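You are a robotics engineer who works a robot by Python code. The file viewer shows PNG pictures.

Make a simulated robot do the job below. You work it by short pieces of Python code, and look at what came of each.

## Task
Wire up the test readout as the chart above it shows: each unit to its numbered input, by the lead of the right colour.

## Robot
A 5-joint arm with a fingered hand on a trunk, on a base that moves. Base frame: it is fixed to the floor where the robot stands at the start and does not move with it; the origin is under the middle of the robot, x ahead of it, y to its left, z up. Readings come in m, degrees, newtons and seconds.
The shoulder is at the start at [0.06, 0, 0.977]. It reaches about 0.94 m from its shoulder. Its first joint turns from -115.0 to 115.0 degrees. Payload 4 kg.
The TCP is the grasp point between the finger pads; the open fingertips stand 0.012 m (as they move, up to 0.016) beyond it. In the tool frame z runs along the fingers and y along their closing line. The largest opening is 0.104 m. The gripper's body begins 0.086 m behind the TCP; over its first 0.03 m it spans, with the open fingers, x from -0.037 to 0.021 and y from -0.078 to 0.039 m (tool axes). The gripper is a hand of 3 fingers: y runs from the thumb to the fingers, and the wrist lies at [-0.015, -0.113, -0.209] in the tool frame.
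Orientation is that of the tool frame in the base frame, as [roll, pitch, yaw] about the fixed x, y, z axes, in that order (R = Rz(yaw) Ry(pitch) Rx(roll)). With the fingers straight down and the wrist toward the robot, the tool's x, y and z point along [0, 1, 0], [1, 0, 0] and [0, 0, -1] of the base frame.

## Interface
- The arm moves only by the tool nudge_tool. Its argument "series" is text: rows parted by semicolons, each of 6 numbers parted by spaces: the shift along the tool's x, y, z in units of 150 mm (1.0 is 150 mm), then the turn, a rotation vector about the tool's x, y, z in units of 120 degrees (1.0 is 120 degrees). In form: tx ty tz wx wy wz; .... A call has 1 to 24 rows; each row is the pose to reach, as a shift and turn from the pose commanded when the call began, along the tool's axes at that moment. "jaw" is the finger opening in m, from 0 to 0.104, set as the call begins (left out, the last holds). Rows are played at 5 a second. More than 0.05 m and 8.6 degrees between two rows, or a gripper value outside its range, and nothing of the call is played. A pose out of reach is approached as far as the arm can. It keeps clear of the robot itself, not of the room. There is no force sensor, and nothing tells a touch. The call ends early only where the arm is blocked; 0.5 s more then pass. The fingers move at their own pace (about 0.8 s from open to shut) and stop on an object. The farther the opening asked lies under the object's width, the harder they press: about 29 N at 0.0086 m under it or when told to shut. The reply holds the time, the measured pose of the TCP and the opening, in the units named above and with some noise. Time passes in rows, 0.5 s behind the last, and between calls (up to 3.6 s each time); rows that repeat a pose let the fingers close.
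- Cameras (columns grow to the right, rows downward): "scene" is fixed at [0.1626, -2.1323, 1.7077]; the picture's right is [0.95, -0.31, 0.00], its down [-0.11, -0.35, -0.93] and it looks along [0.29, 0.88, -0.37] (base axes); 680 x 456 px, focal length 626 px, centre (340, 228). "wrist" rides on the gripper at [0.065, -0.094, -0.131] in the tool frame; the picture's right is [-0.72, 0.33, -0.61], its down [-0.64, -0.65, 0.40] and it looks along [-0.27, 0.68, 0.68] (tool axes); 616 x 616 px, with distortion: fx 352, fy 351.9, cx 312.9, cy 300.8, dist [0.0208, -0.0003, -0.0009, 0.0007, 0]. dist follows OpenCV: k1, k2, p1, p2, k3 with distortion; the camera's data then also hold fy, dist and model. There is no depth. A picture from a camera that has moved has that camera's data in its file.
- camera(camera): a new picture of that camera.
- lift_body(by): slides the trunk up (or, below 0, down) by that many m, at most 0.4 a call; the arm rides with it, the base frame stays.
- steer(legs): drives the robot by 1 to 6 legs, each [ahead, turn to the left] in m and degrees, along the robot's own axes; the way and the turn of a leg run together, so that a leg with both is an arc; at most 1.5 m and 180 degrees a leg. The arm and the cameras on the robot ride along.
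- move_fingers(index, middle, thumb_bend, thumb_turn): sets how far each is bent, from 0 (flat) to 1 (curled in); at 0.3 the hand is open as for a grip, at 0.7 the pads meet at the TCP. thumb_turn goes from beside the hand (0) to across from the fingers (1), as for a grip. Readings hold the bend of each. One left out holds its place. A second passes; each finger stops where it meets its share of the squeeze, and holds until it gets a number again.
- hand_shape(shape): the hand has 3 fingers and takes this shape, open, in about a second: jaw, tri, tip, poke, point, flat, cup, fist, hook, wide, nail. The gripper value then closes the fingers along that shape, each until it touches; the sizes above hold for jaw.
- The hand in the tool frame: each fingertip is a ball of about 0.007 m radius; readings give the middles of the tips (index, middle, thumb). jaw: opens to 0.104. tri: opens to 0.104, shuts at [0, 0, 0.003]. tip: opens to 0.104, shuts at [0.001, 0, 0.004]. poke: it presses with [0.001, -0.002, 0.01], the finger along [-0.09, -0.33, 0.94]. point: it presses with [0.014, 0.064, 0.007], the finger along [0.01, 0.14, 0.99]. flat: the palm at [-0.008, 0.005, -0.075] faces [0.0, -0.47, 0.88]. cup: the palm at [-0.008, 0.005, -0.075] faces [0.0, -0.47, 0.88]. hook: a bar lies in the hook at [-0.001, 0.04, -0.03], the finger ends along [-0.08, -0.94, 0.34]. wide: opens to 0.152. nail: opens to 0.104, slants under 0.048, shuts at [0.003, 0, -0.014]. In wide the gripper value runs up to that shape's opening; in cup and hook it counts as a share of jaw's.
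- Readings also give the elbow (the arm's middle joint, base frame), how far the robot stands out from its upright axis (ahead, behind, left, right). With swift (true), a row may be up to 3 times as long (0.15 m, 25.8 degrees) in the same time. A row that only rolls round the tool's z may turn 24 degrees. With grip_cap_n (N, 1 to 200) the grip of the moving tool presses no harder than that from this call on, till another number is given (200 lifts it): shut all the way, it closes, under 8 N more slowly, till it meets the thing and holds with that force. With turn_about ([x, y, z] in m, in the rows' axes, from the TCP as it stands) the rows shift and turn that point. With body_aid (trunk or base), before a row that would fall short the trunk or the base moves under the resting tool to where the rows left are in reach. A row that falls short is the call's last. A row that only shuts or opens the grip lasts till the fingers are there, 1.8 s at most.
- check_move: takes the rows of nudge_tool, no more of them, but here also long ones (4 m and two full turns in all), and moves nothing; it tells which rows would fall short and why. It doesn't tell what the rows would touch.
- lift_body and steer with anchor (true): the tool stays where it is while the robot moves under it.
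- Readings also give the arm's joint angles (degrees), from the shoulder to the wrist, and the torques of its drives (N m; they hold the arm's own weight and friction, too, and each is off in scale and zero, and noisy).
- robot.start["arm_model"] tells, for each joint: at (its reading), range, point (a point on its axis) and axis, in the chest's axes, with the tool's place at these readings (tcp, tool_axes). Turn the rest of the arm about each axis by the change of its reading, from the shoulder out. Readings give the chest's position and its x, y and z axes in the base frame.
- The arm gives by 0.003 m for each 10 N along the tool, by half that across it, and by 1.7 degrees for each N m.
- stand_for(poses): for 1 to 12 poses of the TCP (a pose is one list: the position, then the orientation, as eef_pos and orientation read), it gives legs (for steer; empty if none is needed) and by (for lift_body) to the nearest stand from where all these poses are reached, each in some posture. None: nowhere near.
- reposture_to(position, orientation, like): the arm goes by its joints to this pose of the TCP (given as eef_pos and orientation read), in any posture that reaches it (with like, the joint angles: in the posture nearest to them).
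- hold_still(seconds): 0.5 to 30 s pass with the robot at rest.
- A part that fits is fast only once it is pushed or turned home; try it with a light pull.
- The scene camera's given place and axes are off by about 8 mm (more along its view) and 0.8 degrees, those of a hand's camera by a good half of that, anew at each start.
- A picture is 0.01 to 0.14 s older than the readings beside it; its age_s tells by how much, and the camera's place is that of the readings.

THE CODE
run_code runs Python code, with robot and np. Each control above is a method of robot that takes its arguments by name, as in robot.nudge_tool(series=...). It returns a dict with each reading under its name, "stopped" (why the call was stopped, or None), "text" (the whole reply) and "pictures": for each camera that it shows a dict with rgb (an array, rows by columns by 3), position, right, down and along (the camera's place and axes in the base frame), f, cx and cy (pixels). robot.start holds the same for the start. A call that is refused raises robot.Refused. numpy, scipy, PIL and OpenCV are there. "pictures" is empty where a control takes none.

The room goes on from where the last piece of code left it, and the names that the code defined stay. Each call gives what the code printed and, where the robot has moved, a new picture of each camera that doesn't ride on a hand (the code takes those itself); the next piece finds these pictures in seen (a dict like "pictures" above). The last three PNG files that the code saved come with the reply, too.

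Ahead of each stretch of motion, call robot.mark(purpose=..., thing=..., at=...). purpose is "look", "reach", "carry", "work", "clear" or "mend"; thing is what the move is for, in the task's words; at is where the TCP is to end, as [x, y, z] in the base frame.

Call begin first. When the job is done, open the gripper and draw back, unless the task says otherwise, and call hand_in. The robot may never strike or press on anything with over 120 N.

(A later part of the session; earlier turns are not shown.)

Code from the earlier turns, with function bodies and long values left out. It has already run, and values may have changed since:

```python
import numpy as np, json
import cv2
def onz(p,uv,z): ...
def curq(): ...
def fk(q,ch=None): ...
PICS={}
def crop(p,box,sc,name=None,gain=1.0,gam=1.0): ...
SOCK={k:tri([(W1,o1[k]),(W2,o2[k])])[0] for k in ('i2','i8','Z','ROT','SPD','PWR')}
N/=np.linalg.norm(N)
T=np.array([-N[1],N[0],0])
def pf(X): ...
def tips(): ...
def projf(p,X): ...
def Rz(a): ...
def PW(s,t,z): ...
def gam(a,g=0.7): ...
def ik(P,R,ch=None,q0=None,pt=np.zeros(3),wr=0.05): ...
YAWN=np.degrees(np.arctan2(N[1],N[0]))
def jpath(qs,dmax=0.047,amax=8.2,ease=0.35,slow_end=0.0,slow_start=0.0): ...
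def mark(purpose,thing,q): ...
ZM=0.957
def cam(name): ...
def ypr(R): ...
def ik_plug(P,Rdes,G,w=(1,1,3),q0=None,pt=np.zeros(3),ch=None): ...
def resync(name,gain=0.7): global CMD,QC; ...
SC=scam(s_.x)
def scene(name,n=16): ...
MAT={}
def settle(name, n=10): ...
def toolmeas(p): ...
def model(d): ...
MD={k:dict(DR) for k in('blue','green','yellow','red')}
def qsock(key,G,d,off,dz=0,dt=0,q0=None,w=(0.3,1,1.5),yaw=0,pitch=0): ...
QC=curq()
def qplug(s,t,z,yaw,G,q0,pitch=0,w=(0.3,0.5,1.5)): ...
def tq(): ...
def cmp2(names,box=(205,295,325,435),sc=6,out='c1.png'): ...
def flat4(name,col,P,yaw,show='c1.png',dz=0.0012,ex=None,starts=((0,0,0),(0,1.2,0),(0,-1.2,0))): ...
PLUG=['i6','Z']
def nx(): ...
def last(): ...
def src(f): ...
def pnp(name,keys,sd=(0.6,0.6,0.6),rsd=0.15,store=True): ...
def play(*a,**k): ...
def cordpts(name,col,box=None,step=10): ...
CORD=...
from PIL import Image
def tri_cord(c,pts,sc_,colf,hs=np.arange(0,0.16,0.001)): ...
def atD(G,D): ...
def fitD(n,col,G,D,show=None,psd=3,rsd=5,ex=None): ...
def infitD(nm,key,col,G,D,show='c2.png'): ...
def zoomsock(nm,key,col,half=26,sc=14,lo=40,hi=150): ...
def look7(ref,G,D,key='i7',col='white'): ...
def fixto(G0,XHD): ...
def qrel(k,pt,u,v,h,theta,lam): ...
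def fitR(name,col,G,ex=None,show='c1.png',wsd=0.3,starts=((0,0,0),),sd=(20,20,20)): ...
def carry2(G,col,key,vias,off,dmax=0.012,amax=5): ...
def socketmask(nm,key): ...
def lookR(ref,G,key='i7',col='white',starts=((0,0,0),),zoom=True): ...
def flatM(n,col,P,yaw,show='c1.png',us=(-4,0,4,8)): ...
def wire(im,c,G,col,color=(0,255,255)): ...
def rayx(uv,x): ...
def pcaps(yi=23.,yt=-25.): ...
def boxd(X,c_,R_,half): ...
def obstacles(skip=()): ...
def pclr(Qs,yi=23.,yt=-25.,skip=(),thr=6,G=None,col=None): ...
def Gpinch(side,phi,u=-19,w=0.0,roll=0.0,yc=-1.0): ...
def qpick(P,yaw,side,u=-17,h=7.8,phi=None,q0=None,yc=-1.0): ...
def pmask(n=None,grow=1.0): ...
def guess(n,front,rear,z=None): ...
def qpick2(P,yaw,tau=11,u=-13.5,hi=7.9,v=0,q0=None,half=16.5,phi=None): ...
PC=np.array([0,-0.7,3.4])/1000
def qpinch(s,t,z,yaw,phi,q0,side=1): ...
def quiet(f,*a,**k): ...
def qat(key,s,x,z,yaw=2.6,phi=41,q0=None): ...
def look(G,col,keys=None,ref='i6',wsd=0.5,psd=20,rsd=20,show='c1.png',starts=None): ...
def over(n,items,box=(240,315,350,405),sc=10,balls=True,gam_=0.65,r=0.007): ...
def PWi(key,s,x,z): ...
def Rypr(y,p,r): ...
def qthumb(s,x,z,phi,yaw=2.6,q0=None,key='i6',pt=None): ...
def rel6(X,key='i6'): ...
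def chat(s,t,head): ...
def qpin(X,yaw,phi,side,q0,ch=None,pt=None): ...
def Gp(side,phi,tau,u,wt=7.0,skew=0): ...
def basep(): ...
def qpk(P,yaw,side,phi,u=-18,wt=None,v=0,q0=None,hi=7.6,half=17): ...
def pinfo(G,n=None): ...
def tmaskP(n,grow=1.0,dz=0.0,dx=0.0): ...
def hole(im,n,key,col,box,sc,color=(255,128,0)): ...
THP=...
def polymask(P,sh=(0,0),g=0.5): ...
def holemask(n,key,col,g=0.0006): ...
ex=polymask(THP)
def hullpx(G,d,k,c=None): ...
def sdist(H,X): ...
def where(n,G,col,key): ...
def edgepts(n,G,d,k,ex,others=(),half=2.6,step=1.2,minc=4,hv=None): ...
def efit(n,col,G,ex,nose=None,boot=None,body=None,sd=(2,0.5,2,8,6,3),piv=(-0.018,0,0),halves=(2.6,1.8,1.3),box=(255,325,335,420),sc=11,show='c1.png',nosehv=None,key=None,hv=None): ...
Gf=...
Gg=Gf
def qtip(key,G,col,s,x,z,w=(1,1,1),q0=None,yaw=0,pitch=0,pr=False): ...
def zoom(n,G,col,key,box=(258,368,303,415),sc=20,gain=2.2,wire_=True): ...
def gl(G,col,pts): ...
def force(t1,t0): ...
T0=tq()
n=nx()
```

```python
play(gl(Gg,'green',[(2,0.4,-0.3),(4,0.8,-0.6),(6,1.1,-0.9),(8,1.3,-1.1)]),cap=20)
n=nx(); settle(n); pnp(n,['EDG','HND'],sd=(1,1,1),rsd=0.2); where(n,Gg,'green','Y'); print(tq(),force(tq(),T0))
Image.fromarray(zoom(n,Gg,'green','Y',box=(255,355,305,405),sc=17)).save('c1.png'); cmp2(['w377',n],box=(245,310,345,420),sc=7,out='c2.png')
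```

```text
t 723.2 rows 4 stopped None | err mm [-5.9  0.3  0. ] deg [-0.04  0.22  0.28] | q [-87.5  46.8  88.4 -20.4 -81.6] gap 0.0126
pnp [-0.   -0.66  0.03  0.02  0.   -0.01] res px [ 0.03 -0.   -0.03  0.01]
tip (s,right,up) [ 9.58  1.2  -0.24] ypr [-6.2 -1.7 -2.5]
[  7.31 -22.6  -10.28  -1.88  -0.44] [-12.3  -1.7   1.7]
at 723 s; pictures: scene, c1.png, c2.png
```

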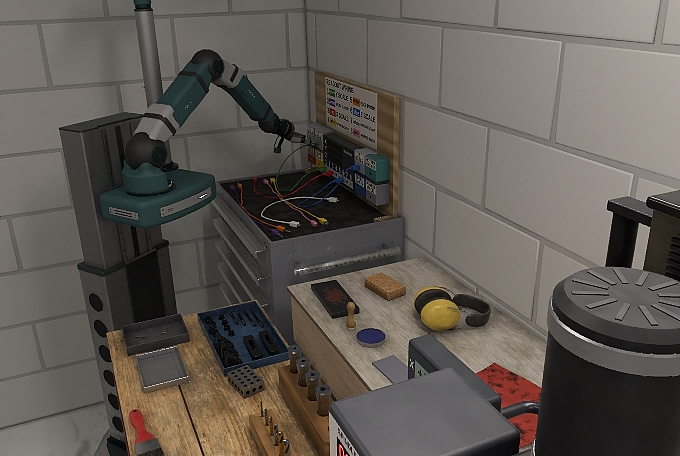

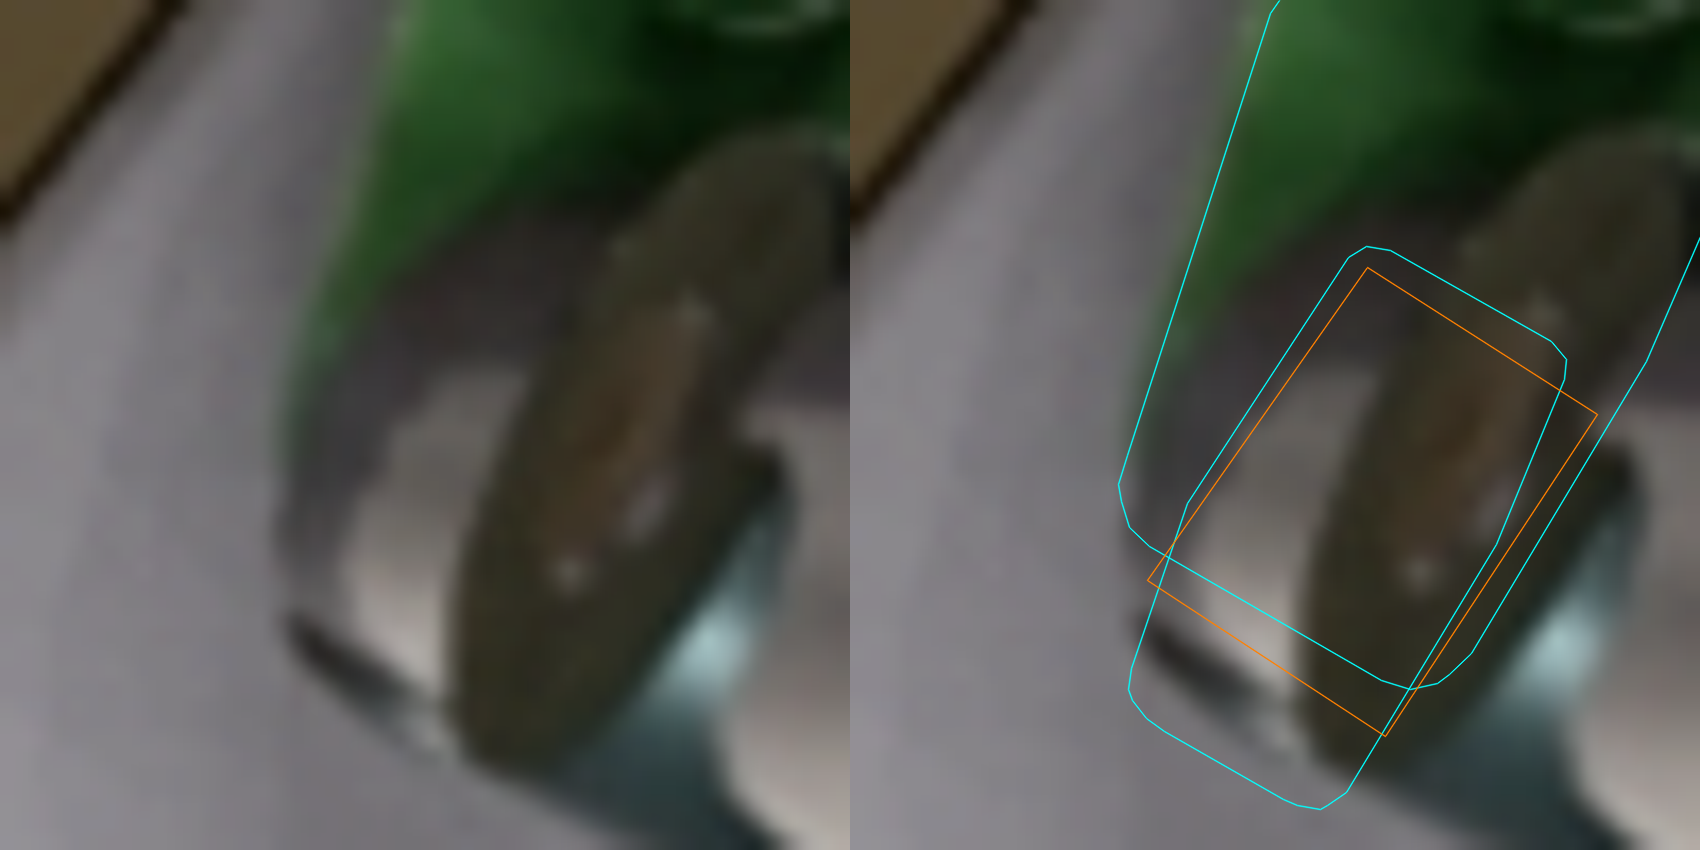

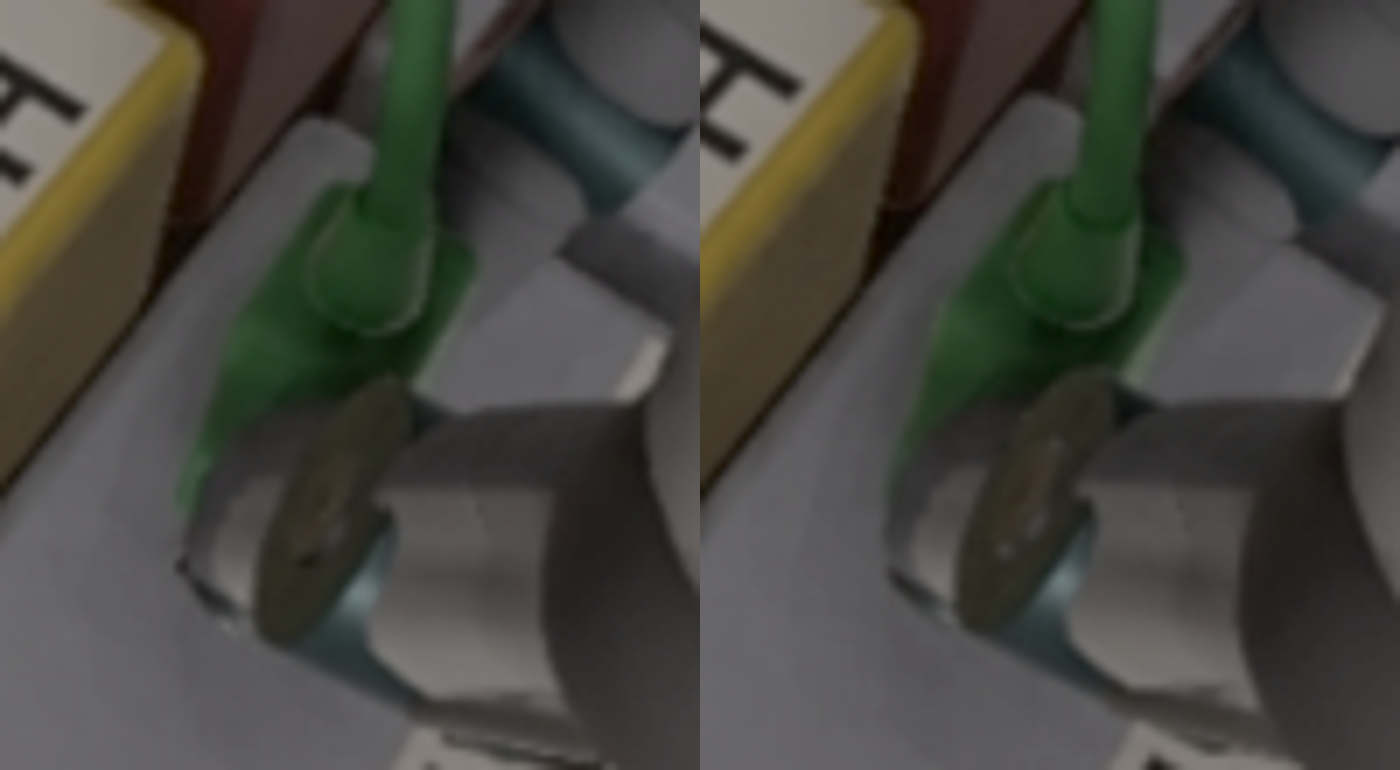

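```python
play(gl(Gg,'green',[(2.5,0.2,-0.1),(5,0.5,-0.3),(7.5,0.7,-0.4),(9.5,0.9,-0.5)]),cap=200)
n=nx(); settle(n); pnp(n,['EDG','HND'],sd=(1,1,1),rsd=0.2); where(n,Gg,'green','Y'); print(tq(),force(tq(),T0))
def gapfit(n,key,col,ex,show='c1.png',box=(255,325,335,420),sc=11,g0=2,**k):
    "gap between body and face for a plug whose axis runs through the socket"
    Pt,Rt=toolmeas(PICS[n]); G=(Rt.T@(SOCK[key]-N*g0/1000-Pt),Rt.T@Rz(YAWN)); Gn=efit(n,col,G,ex,sd=(5,0.3,0.4,3,3,3),piv=(g0/1000+.002,0,0),show=show,box=box,sc=sc,key=key,**k)
    e=rel6(Pt+Rt@Gn[0],key); print('gap %.1f'%-e[0],e[1:].round(1),ypr(Rz(YAWN).T@Rt@Gn[1])); return Gn
Gi=gapfit(n,'Y','green',polymask(THP,(-0.5,-2.5),g=1))
cmp2(['w378',n],box=(245,310,345,420),sc=7,out='c2.png')
```

```text
t 724.2 rows 4 stopped None | err mm [-9.6 -0.2  0.9] deg [-0.09  0.47  0.29] | q [-87.1  47.7  86.7 -19.3 -81.6] gap 0.0122
settled after 3
pnp [-0.17 -0.46 -0.11  0.08  0.02 -0.03] res px [ 0.05  0.02 -0.05 -0.01]
tip (s,right,up) [15.54  2.18  0.48] ypr [-6.6 -1.6 -2.6]
[ 10.88 -23.19 -12.    -2.41  -0.56] [-19.   -2.8   2.1]
efit [ 0.1 -0.   0.1 -0.3 -0.5  0.8  0.2] sd [1.5 0.3 0.3 0.8 0.7 1.9 0.2] n 55 0 rms px 0.28
tau 8.3  phi 64.0 skew 4.8 index [-14.3  12.9   2.3] thumb [-16.3  -9.7   4.6]
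gap 1.9 [0.1 0.1] [ 0.8 -0.5 -0.3]
at 724 s; pictures: scene, c1.png, c2.png
```

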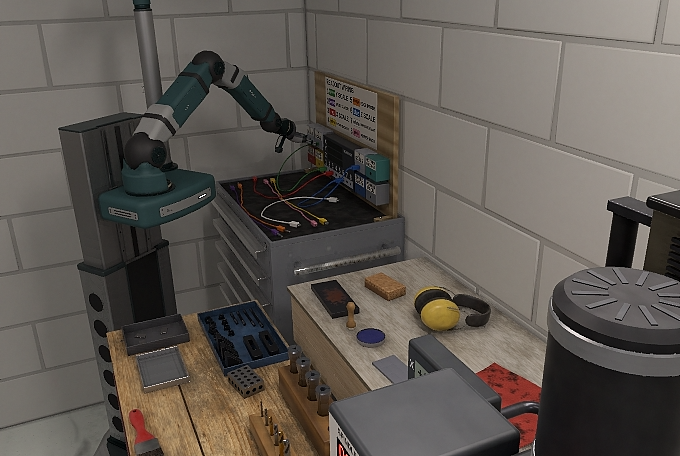

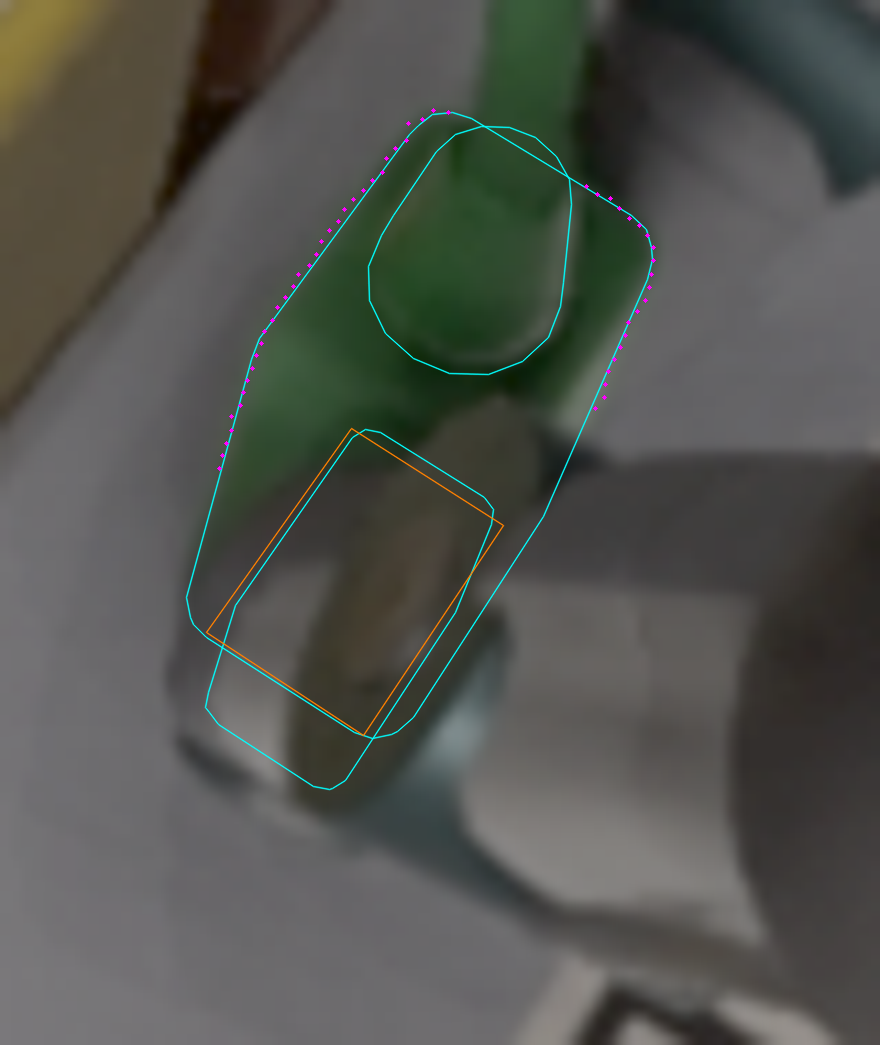

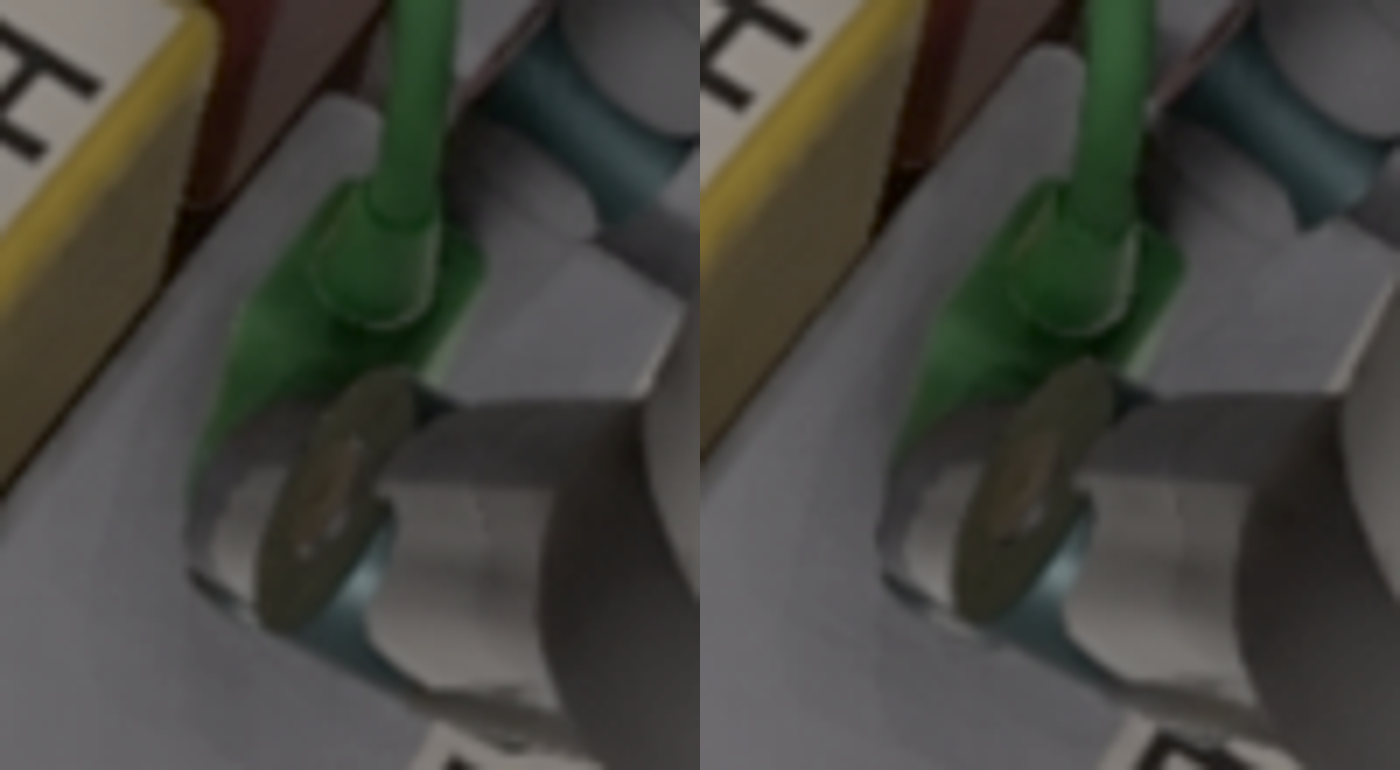

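```python
play(gl(Gg,'green',[(2,0.1,-0.2),(4,0.2,-0.4)]))
n=nx(); settle(n); pnp(n,['EDG','HND'],sd=(1,1,1),rsd=0.2); where(n,Gg,'green','Y'); print(tq(),force(tq(),T0))
Gi=gapfit(n,'Y','green',polymask(THP,(-0.5,-3),g=1),g0=0.5)
cmp2(['w379',n],box=(245,310,345,420),sc=7,out='c2.png')
```

```text
t 724.8 rows 2 stopped None | err mm [-12.1   0.5   1.6] deg [-0.11  0.52  0.35] | q [-87.   47.9  86.2 -19.  -81.7] gap 0.0121
settled after 2
pnp [ 0.17 -1.36 -0.43  0.01 -0.   -0.04] res px [ 0.04  0.02 -0.05  0.  ]
tip (s,right,up) [16.41  2.61  0.45] ypr [-6.6 -1.6 -2.7]
[ 13.53 -22.51 -13.24  -2.68  -0.66] [-26.3  -2.6   4.3]
efit [-0.7 -0.   0.1  0.  -0.6  1.7  0.2] sd [1.5 0.3 0.3 0.8 0.7 1.9 0.2] n 55 0 rms px 0.31
tau 8.7  phi 63.7 skew 5.8 index [-13.9  11.6   2.1] thumb [-17.4 -12.2   4.7]
gap 1.2 [0.1 0.1] [ 1.7 -0.6  0. ]
at 725 s; pictures: scene, c1.png, c2.png
```

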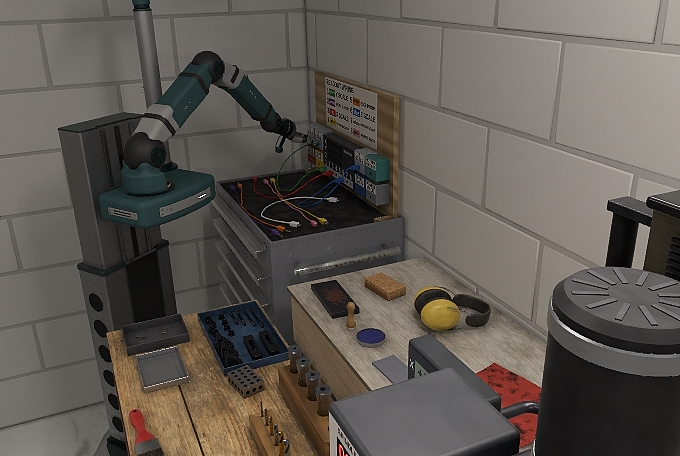

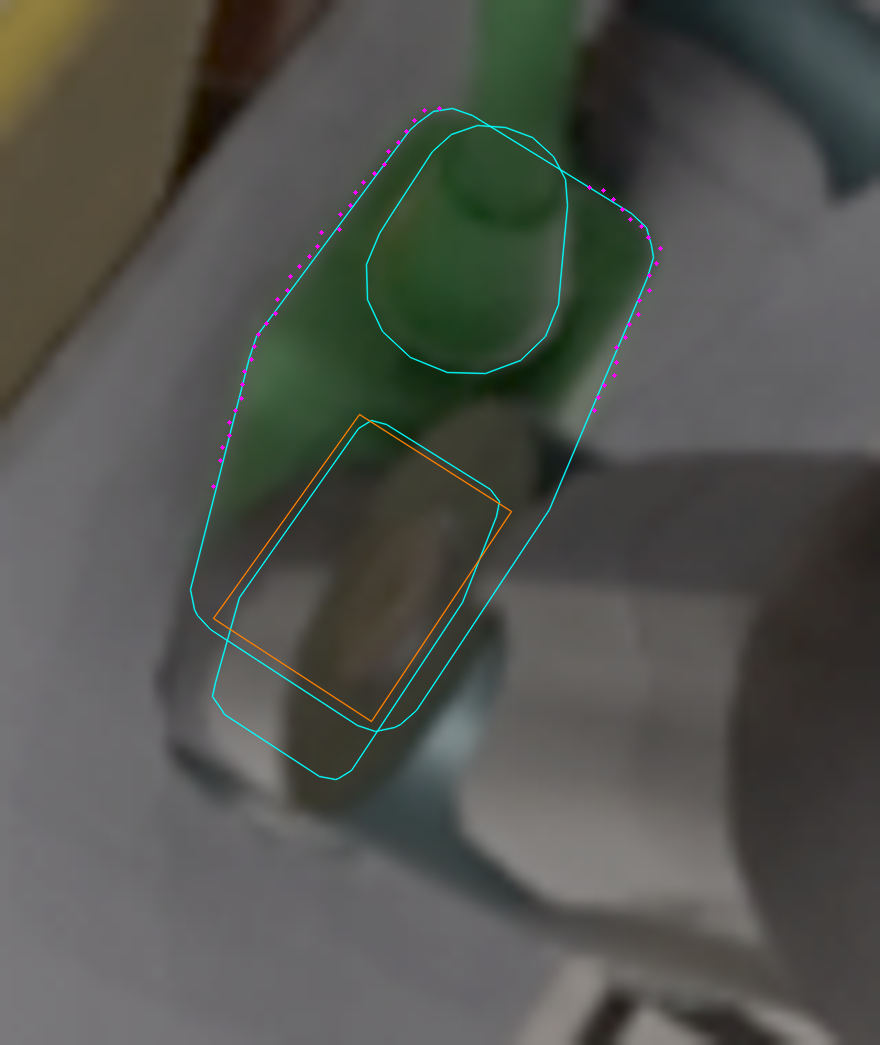

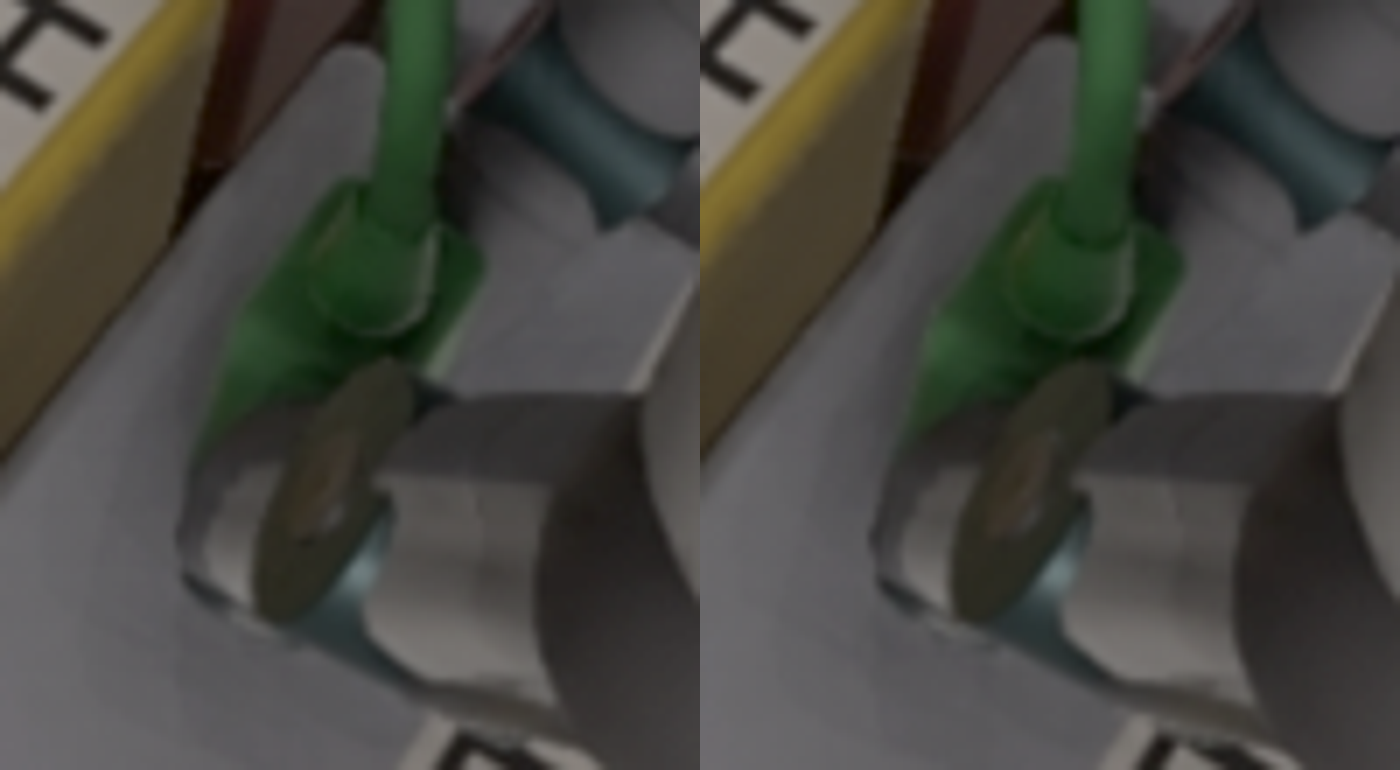

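```python
play(gl(Gg,'green',[(-6,-0.5,0.8),(-12,-1.1,1.7),(-15.5,-1.4,2.2),(-18,-1.4,2.2)])); print('pull',tq(),force(tq(),T0))
n=nx(); settle(n); pnp(n,['EDG','HND'],sd=(1,1,1),rsd=0.2); where(n,Gg,'green','Y')
mark('clear','green lead in Y scale',gl(Gg,'green',[(-20,4,18)])[0])
play(gl(Gg,'green',[(1.5,0,0),(1.5,0,0),(-3,1,6),(-14,4,18)]),jaw=0.028)
n=nx(); settle(n); pnp(n,['EDG','HND'],sd=(1,1,1),rsd=0.2)
Gi=gapfit(n,'Y','green',pmask(n),g0=0.3,box=(215,310,305,410))
Image.fromarray(gam(PICS[n]['rgb'],0.75)).resize((1000,1000),Image.LANCZOS).save('c2.png')
```

```text
t 725.9 rows 4 stopped None | err mm [0.8 1.3 0.2] deg [0.04 0.07 0.05] | q [-87.4  46.8  88.2 -20.4 -81.6] gap 0.0108
pull [ -1.77 -21.81  -4.98  -0.54   0.  ] [ 9.1 -0.4 -0.9]
pnp [ 0.69 -1.57 -0.4  -0.02 -0.04 -0.08] res px [ 0.02  0.04 -0.04 -0.  ]
tip (s,right,up) [13.64  2.48  0.34] ypr [-6.4 -1.7 -2.4]
t 727.2 rows 4 stopped None | err mm [-0.4  0.3  0.2] deg [-0.03  0.12  0.01] | q [-87.7  42.7  92.3 -20.4 -81.5] gap 0.0302
pnp [ 0.06 -0.43 -0.08  0.01 -0.   -0.03] res px [ 0.02  0.01 -0.02 -0.  ]
efit [-0.1  0.   0.1 -0.9 -1.1  0.1  0.1] sd [0.9 0.3 0.2 1.1 0.4 1.  0.1] n 71 0 rms px 0.27
tau 7.4  phi 63.6 skew 3.5 index [-33.5  17.8  19.6] thumb [-35.3 -25.1  25.3]
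gap 0.4 [-0.   0.1] [ 0.1 -1.1 -0.9]
at 727 s; pictures: scene, c1.png, c2.png
```

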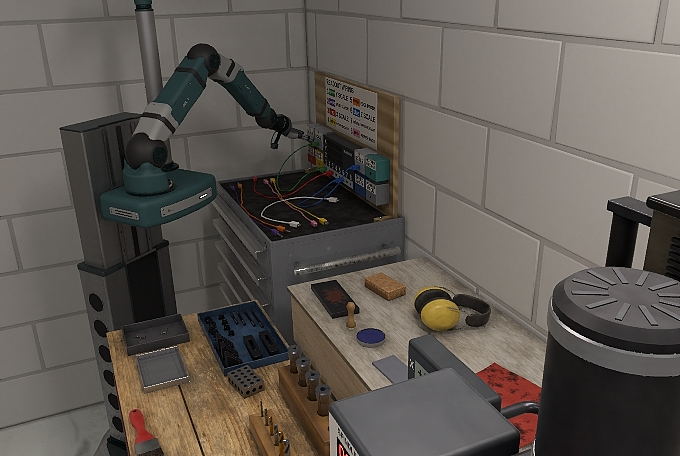

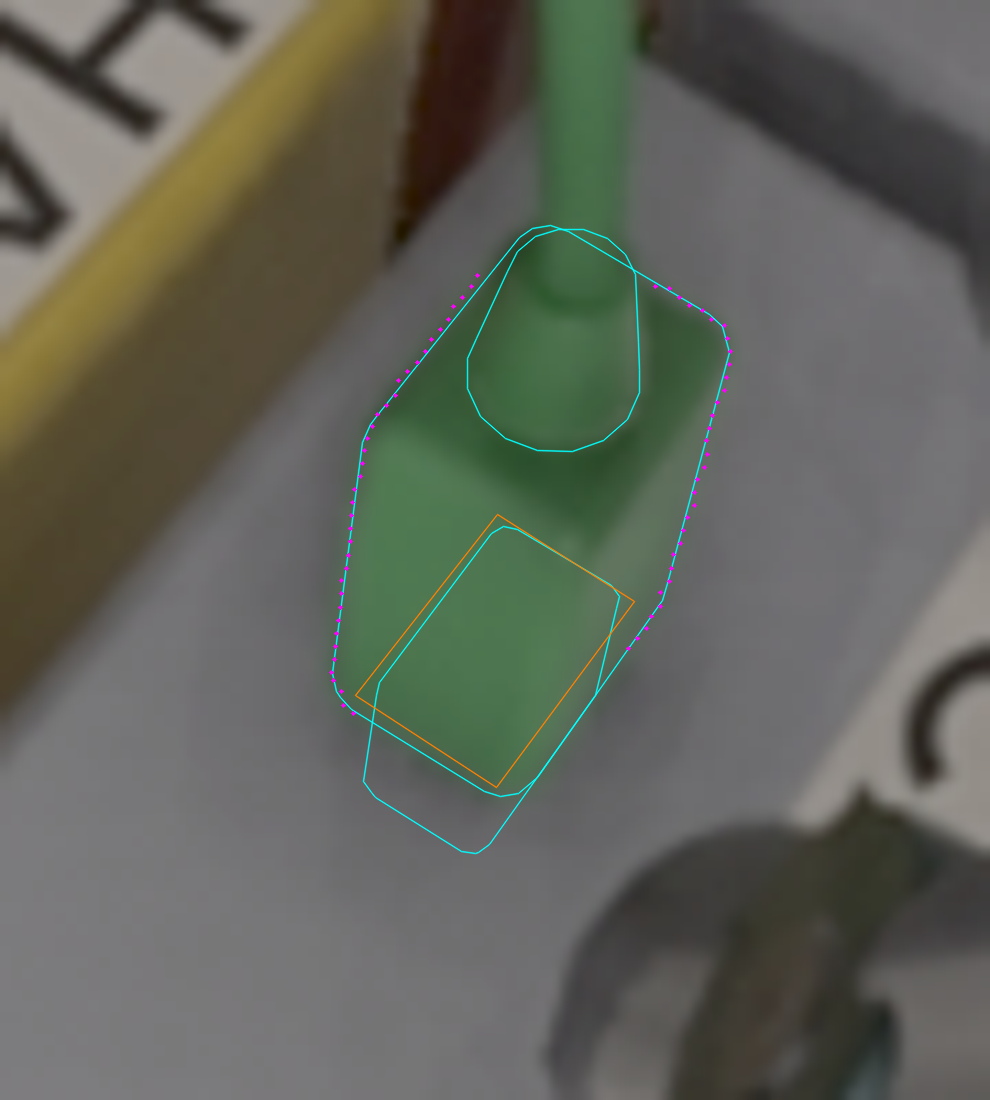

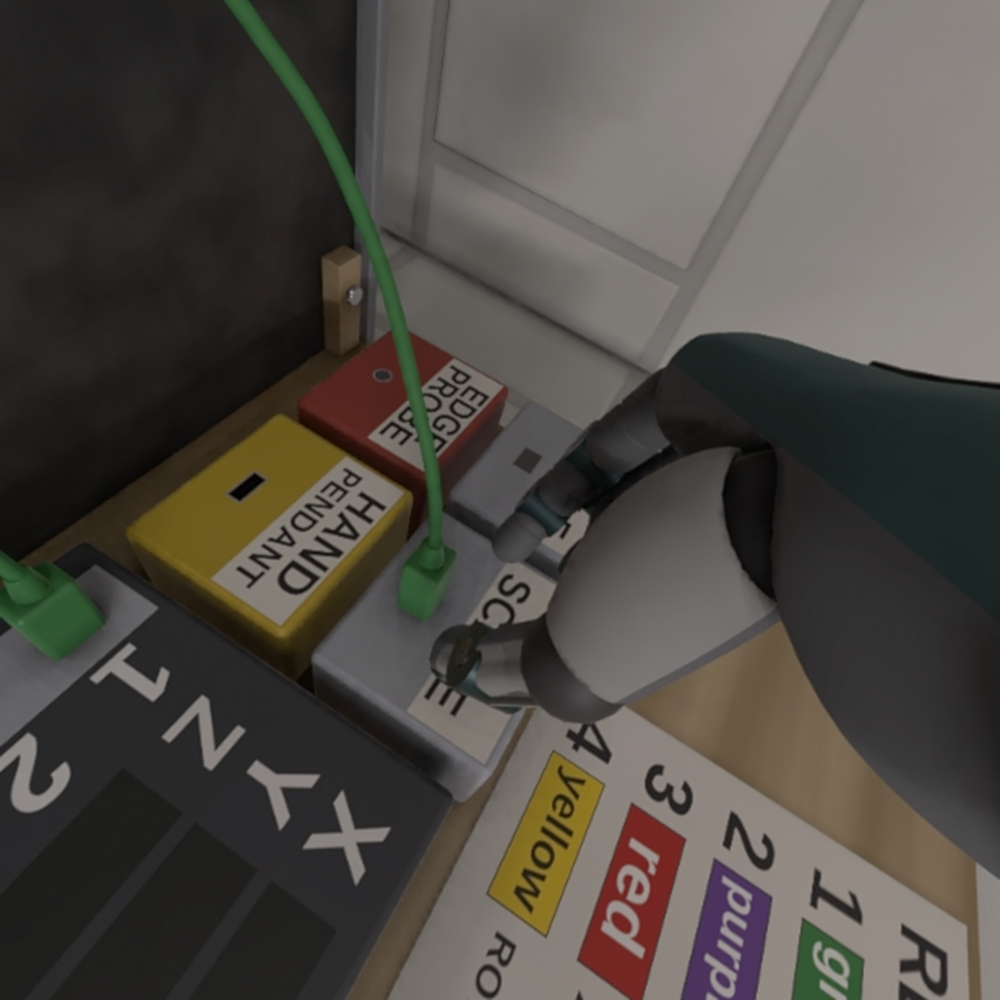

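```python
PLUG.append('Y')
import types
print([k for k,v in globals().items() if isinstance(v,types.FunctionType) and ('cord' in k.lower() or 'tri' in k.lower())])
crop(scene('s95'),(205,110,405,250),7,'c1.png',gam=0.8)
for k in CORD: print(k,len(CORD[k]))
```

```text
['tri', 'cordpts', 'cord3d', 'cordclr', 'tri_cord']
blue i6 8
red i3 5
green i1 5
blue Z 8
at 727 s; pictures: c1.png
```

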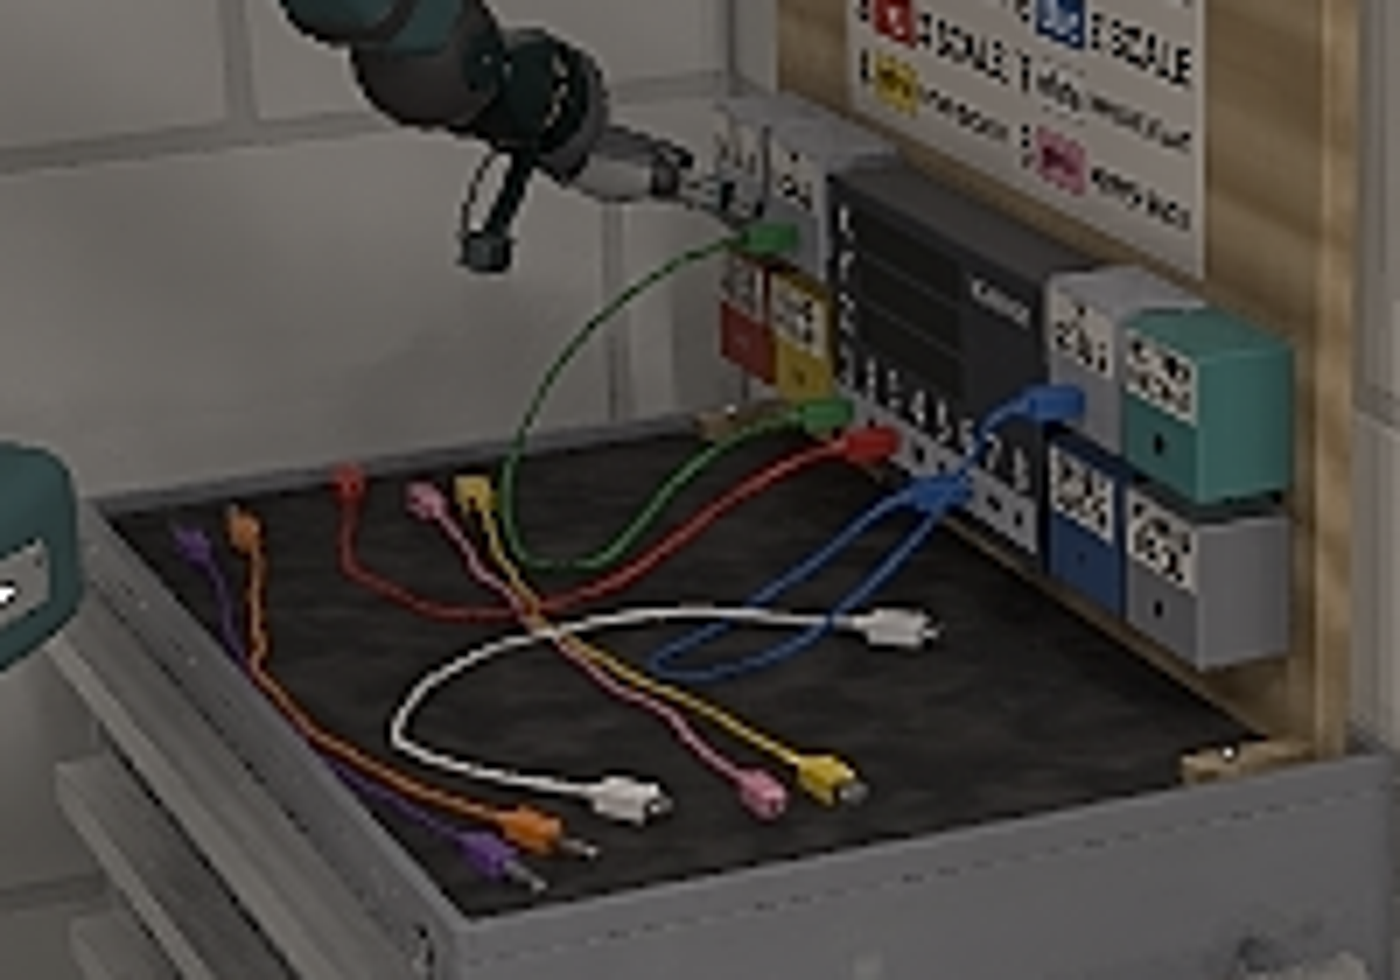

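```python
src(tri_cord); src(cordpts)
cs=dict(SC); cw=cam(last())
sp_=np.array([(735,240),(680,260),(620,300),(560,365),(520,435),(505,490),(515,545),(545,567),(590,565),(630,535),(680,475),(740,432),(785,417)])/7+[205,110]-.5
wp=np.array([(433,540),(432,480),(415,400),(395,310),(365,215),(325,140),(275,70),(232,0)])*0.616
def ray(c,uv): return onz(c,uv,c['position'][2]-1)-c['position']
def tri2(uv,wp,cw):
    best=None
    for t_ in np.arange(-.1,.15,.001):
        d=ray(cs,uv); a=(t_-pf(cs['position'])[1])/(d@T); X=cs['position']+a*d; u=projf(cw,X)[0]
        dd=min(np.linalg.norm(u-(A+np.clip((u-A)@(B-A)/((B-A)@(B-A)),0,1)*(B-A))) for A,B in zip(wp[:-1],wp[1:]))
        if best is None or dd<best[0]: best=(dd,X)
    return best
for uv in sp_[:6]: dd,X=tri2(uv,wp,cw); print(round(dd,1),(pf(X)-[0,0,ZM]).round(3))
print([(pf(X)-[0,0,ZM]).round(3).tolist() for X in CORD['green i1']],[(pf(X)-[0,0,ZM]).round(3).tolist() for X in CORD['red i3']])
for uv in sp_[6:9]: print(pf(onz(cs,uv,ZM+.004)).round(3))
```

```text
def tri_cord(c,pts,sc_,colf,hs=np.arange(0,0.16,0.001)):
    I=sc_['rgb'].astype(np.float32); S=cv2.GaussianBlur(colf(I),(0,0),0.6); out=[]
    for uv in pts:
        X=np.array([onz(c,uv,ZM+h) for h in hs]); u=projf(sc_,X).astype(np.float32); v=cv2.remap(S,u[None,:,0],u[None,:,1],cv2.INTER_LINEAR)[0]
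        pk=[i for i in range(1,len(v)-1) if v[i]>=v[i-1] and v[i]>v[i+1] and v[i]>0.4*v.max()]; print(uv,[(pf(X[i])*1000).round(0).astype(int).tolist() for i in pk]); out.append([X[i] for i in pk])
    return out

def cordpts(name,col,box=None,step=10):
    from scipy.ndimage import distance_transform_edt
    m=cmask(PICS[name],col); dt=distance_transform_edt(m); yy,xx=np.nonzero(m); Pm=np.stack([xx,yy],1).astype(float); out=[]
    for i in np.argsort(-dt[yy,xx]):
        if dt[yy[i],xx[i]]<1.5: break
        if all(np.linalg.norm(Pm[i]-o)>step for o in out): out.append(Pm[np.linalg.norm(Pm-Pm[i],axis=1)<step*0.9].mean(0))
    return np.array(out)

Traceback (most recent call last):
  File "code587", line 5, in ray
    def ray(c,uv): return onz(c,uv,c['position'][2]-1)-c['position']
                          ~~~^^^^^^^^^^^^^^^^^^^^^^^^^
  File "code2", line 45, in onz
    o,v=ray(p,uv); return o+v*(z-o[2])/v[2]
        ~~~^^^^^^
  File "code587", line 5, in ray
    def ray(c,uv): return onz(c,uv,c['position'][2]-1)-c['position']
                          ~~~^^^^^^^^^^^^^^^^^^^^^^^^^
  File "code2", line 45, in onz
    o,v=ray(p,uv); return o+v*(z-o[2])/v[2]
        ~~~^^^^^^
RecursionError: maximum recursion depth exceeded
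at 727 s; pictures: none, as the robot has not moved
```

```python
import linecache,re
L2=linecache.getlines('code2'); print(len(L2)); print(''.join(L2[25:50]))
names={}
for i in range(1,600):
    for l in linecache.getlines('code%d'%i):
        m=re.match(r'def (\w+)\(',l)
        if m: names.setdefault(m.group(1),[]).append(i)
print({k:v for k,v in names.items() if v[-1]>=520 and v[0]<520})
```

```text
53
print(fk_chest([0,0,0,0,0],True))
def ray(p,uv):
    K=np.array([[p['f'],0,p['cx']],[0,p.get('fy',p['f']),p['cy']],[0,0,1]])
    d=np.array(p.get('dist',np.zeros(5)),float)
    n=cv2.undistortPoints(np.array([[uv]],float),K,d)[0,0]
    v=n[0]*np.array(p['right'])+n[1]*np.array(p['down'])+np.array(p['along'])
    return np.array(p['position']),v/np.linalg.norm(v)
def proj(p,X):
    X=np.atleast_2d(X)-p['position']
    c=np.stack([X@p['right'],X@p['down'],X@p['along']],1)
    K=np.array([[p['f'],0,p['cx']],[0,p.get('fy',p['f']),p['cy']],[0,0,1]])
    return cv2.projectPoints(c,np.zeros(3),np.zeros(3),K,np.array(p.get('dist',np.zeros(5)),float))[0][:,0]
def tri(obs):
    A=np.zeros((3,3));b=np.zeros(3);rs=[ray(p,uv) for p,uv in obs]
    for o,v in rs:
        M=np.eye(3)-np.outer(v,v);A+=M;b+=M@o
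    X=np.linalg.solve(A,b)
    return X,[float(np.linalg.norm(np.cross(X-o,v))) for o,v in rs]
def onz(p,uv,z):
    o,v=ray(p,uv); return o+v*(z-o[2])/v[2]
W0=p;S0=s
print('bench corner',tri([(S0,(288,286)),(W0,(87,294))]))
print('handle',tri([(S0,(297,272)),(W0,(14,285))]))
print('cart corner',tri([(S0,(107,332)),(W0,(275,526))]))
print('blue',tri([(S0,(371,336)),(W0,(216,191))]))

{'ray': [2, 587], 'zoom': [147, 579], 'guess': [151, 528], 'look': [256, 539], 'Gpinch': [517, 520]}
at 727 s; pictures: none, as the robot has not moved
```

```python
exec(''.join(L2[26:32]),globals())
def tri2(uv,wp,cw,ts=np.arange(-.1,.15,.001)):
    best=None; o,d=ray(SC,uv)
    for t_ in ts:
        X=o+d*(t_-pf(o)[1])/(d@T); u=projf(cw,X)[0]
        dd=min(np.linalg.norm(u-(A+np.clip((u-A)@(B-A)/((B-A)@(B-A)),0,1)*(B-A))) for A,B in zip(wp[:-1],wp[1:]))
        if best is None or dd<best[0]: best=(dd,X)
    return best
for uv in sp_[:6]: dd,X=tri2(uv,wp,cw); print(round(dd,1),(pf(X)-[0,0,ZM]).round(3))
print([(pf(X)-[0,0,ZM]).round(3).tolist() for X in CORD['green i1']],[(pf(X)-[0,0,ZM]).round(3).tolist() for X in CORD['red i3']])
for uv in sp_[6:9]: print(pf(onz(SC,uv,ZM+.004)).round(3))
```

```text
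3.5 [-0.033  0.039  0.15 ]
0.3 [-0.066  0.038  0.142]
0.0 [-0.098  0.048  0.122]
0.1 [-0.131  0.057  0.087]
30.2 [-0.2   -0.077  0.093]
59.6 [-0.136  0.149 -0.009]
[[-0.037, -0.035, 0.07], [-0.07, -0.035, 0.065], [-0.1, -0.035, 0.053], [-0.14, -0.035, 0.028], [-0.18, -0.035, 0.006]] [[-0.037, -0.097, 0.07], [-0.07, -0.097, 0.065], [-0.1, -0.097, 0.053], [-0.14, -0.097, 0.028], [-0.18, -0.097, 0.006]]
[-0.176  0.012  0.964]
[-0.174 -0.03   0.964]
[-0.152 -0.038  0.964]
at 727 s; pictures: none, as the robot has not moved
```

```python
def PH(L): return np.array([PW(a/1000,b/1000,ZM+c_/1000) for a,b,c_ in L])
CORD['green Y']=PH([(-37,36,150),(-66,39,142),(-98,48,122),(-131,57,87),(-152,55,50),(-165,40,20),(-176,12,4)])
CORD['green i1']=PH([(-37,-35,70),(-80,-35,62),(-120,-36,35),(-152,-38,10),(-174,-30,4)])
P_,y_=MAT['redL']; print(pf(P_),y_-YAWN)
for dy in (6,9,12):
    for phi in (35,42,50):
        q_,tau=qpk(P_,y_+dy,1,phi,u=-15,q0=[-100,45,115,-10,80]); print(dy,phi,q_.round(1),round(tau,1))
qp,tau=qpk(P_,y_+9,1,42,u=-15,q0=[-100,45,115,-10,80]); print(pclr([qp],18,-20,thr=8,skip=('redL','rimL')))
Gr=Gp(1,42,17,-15,wt=7.5,skew=6); pinfo(Gr)
for w in ((1,1,5),(1,.5,5),(1,.2,5)):
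    q_,e=qplug(-.228,.045,ZM+.012,0,Gr,[-95,45,100,30,120],w=w); print(w,q_.round(1),e,'lam',180-q_[1:4].sum())
# the yaw the mirrored pinch wants there
for yaw in (0,3,6): print(yaw,qpk(PW(-.228,.045,ZM+.0073),YAWN+yaw,-1,64,q0=[-95,50,110,-40,-80]))
```

```text
[-0.2198  0.1753  0.9672] 73.3866473041349
6 35 [-99.2  53.   88.7   4.6  73.4] 21.9
6 42 [-99.2  52.7  93.9  -6.9  76.5] 19.8
6 50 [-99.3  53.7  98.2 -19.7  80.1] 17.6
9 35 [-99.1  53.   89.3   2.4  69.7] 19.3
9 42 [-99.2  53.   94.5  -9.8  72.4] 16.4
9 50 [-99.2  54.3  98.7 -23.4  75.4] 13.2
12 35 [-99.1  53.1  90.   -0.2  65.9] 16.5
12 42 [-99.1  53.3  95.3 -13.2  68.2] 12.7
12 50 [-99.1  55.1  99.4 -28.1  70.4] 8.1
[(-0.5, 'idx1', 'mat', 0), (-0.0, 'mid3', 'pinkL', 0), (1.0, 'mid2', 'pinkL', 0)]
tau 17.1  phi 40.2 skew 5.7 index [-13.1 -20.7  -2.1] thumb [-17.3  20.8   9.7]
(1, 1, 5) [-95.4  43.5  99.7  27.3 148.5] [28.6 28.5  0.3] lam 9.524924928234157
(1, 0.5, 5) [-94.8  53.6  75.8  61.7 140.6] [13.7 45.1  0. ] lam -11.071000195458737
(1, 0.2, 5) [-94.3  68.4  48.1  90.4 134.5] [ 3.4 58.7 -0. ] lam -26.945482731213247
0 (array([-98.4982,  65.7625, 117.8219, -97.2366, -46.7797]), np.float64(-35.741651569452415))
3 (array([-99.532 ,  56.0019, 121.5304, -73.5488, -65.8419]), np.float64(-9.888264777918813))
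6 (array([-99.8712,  52.6991, 121.598 , -63.0453, -74.6031]), np.float64(1.1764721643214628))
at 727 s; pictures: none, as the robot has not moved
```

```python
qp,tau=qpk(P_,y_+10,1,38,u=-15,q0=qp); print(qp.round(1),tau,pclr([qp],18,-20,thr=8,skip=('redL','rimL')))
qd,td=qpin(PW(-.243,.047,ZM+.0165),2,0,1,[-95,48,90,42,140]); print(qd.round(1),td)
for ph in (38,25,18):
    G_=Gp(1,ph,17,-15,wt=7.5,skew=6); P,R=fk(qd); V=P+(G_[0]+np.vstack([m['V'] for m in model(MD['red'])[:2]])@G_[1].T)@R.T; print(ph,ypr(Rz(YAWN).T@R@G_[1]),'lowest',((V[:,2].min()-ZM)*1000).round(1),pf(P+R@G_[0]).round(3))
qa=qpin(fk(qp)[0]+fk(qp)[1]@PC+[0,0,0.024]-T*0.006,y_+10-YAWN,38,1,qp)[0]
qA=ik(PW(-.10,.04,ZM+.215),fk(np.array(QC)+[0,-8,8,0,25])[1],q0=QC,wr=0.01)[0]; qA[4]=-62
qB=np.array([-95,30,112,-5,20.]); print(qA.round(1),pf(fk(qA)[0]),pf(fk(qB)[0]))
Qs=jpath([QC,qA,qB,qa],slow_start=0.015,slow_end=0.012); print(len(Qs),pclr(Qs,20,-21,thr=25,skip=('redL','rimL')))
print((np.array([pf(fk(q)[0]) for q in Qs[::2]])-[0,0,ZM]).round(3))
```

```text
[-99.1  52.9  91.9  -3.7  69.6] 17.03522686531467 [(-0.5, 'idx1', 'mat', 0), (2.2, 'mid3', 'pinkL', 0), (3.2, 'mid2', 'pinkL', 0)]
[-94.7  48.3  88.7  43.  128.5] 36.99900468069691
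38 [20.9 32.  23.5] lowest -4.9 [-0.233  0.052  0.966]
25 [11.7 21.9 20.6] lowest -1.4 [-0.231  0.051  0.968]
18 [ 7.2 16.4 19.8] lowest 0.8 [-0.23   0.05   0.969]
[-90.   31.4 102.4 -19.1 -62. ] [-0.0971  0.0377  1.1772] [-0.2434  0.058   1.0777]
20 [(18.1, 'idx1', 'in Y', 0), (21.1, 'idx1', 'pinkL', 19), (22.4, 'idx1', '~green Y', 0), (23.0, 'idx1', 'mat', 19), (24.7, 'th1', 'in Y', 0)]
[[-0.044  0.034  0.181]
 [-0.092  0.037  0.221]
 [-0.129  0.04   0.188]
 [-0.163  0.041  0.16 ]
 [-0.194  0.042  0.138]
 [-0.221  0.046  0.123]
 [-0.241  0.055  0.118]
 [-0.247  0.077  0.111]
 [-0.238  0.111  0.082]
 [-0.222  0.148  0.044]]
at 727 s; pictures: none, as the robot has not moved
```

```python
mark('reach','red lead, left plug',qp); play(Qs,jaw=0.026)
n=nx(); settle(n); print(n,(tips()*1000).round(1))
G_,m_=flat4(n,'red',P_,y_,ex=pmask(n,1.0)); pinfo(G_)
Image.fromarray(gam(PICS[n]['rgb'],0.75)).resize((1000,1000),Image.LANCZOS).save('c2.png')
```

```text
t 731.7 rows 20 stopped None | err mm [ 0.5  0.1 -0. ] deg [-0.03  0.04 -0.07] | q [-98.8  49.5  93.9  -2.4  69.1] gap 0.0283
w383 [[  0.2  19.4   4. ]
 [ -9.4  -4.4 -46.7]
 [  0.6 -21.6   3.4]]
flat [-0.2199  0.1752] yaw 73.6 moved [-0.1  0.1] 0.3 rms 14.6
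theta 165.1 nose down 33.4 left side down -17.9 front XHD [ -1.2 -18.1  34.5] index [-16.4 -23.7  23.1] thumb [-23.   14.8  35.6]
tau 17.0  phi 35.2 skew 9.2 index [-16.4 -23.7  23.1] thumb [-23.   14.8  35.6]
at 732 s; pictures: scene, c1.png, c2.png
```

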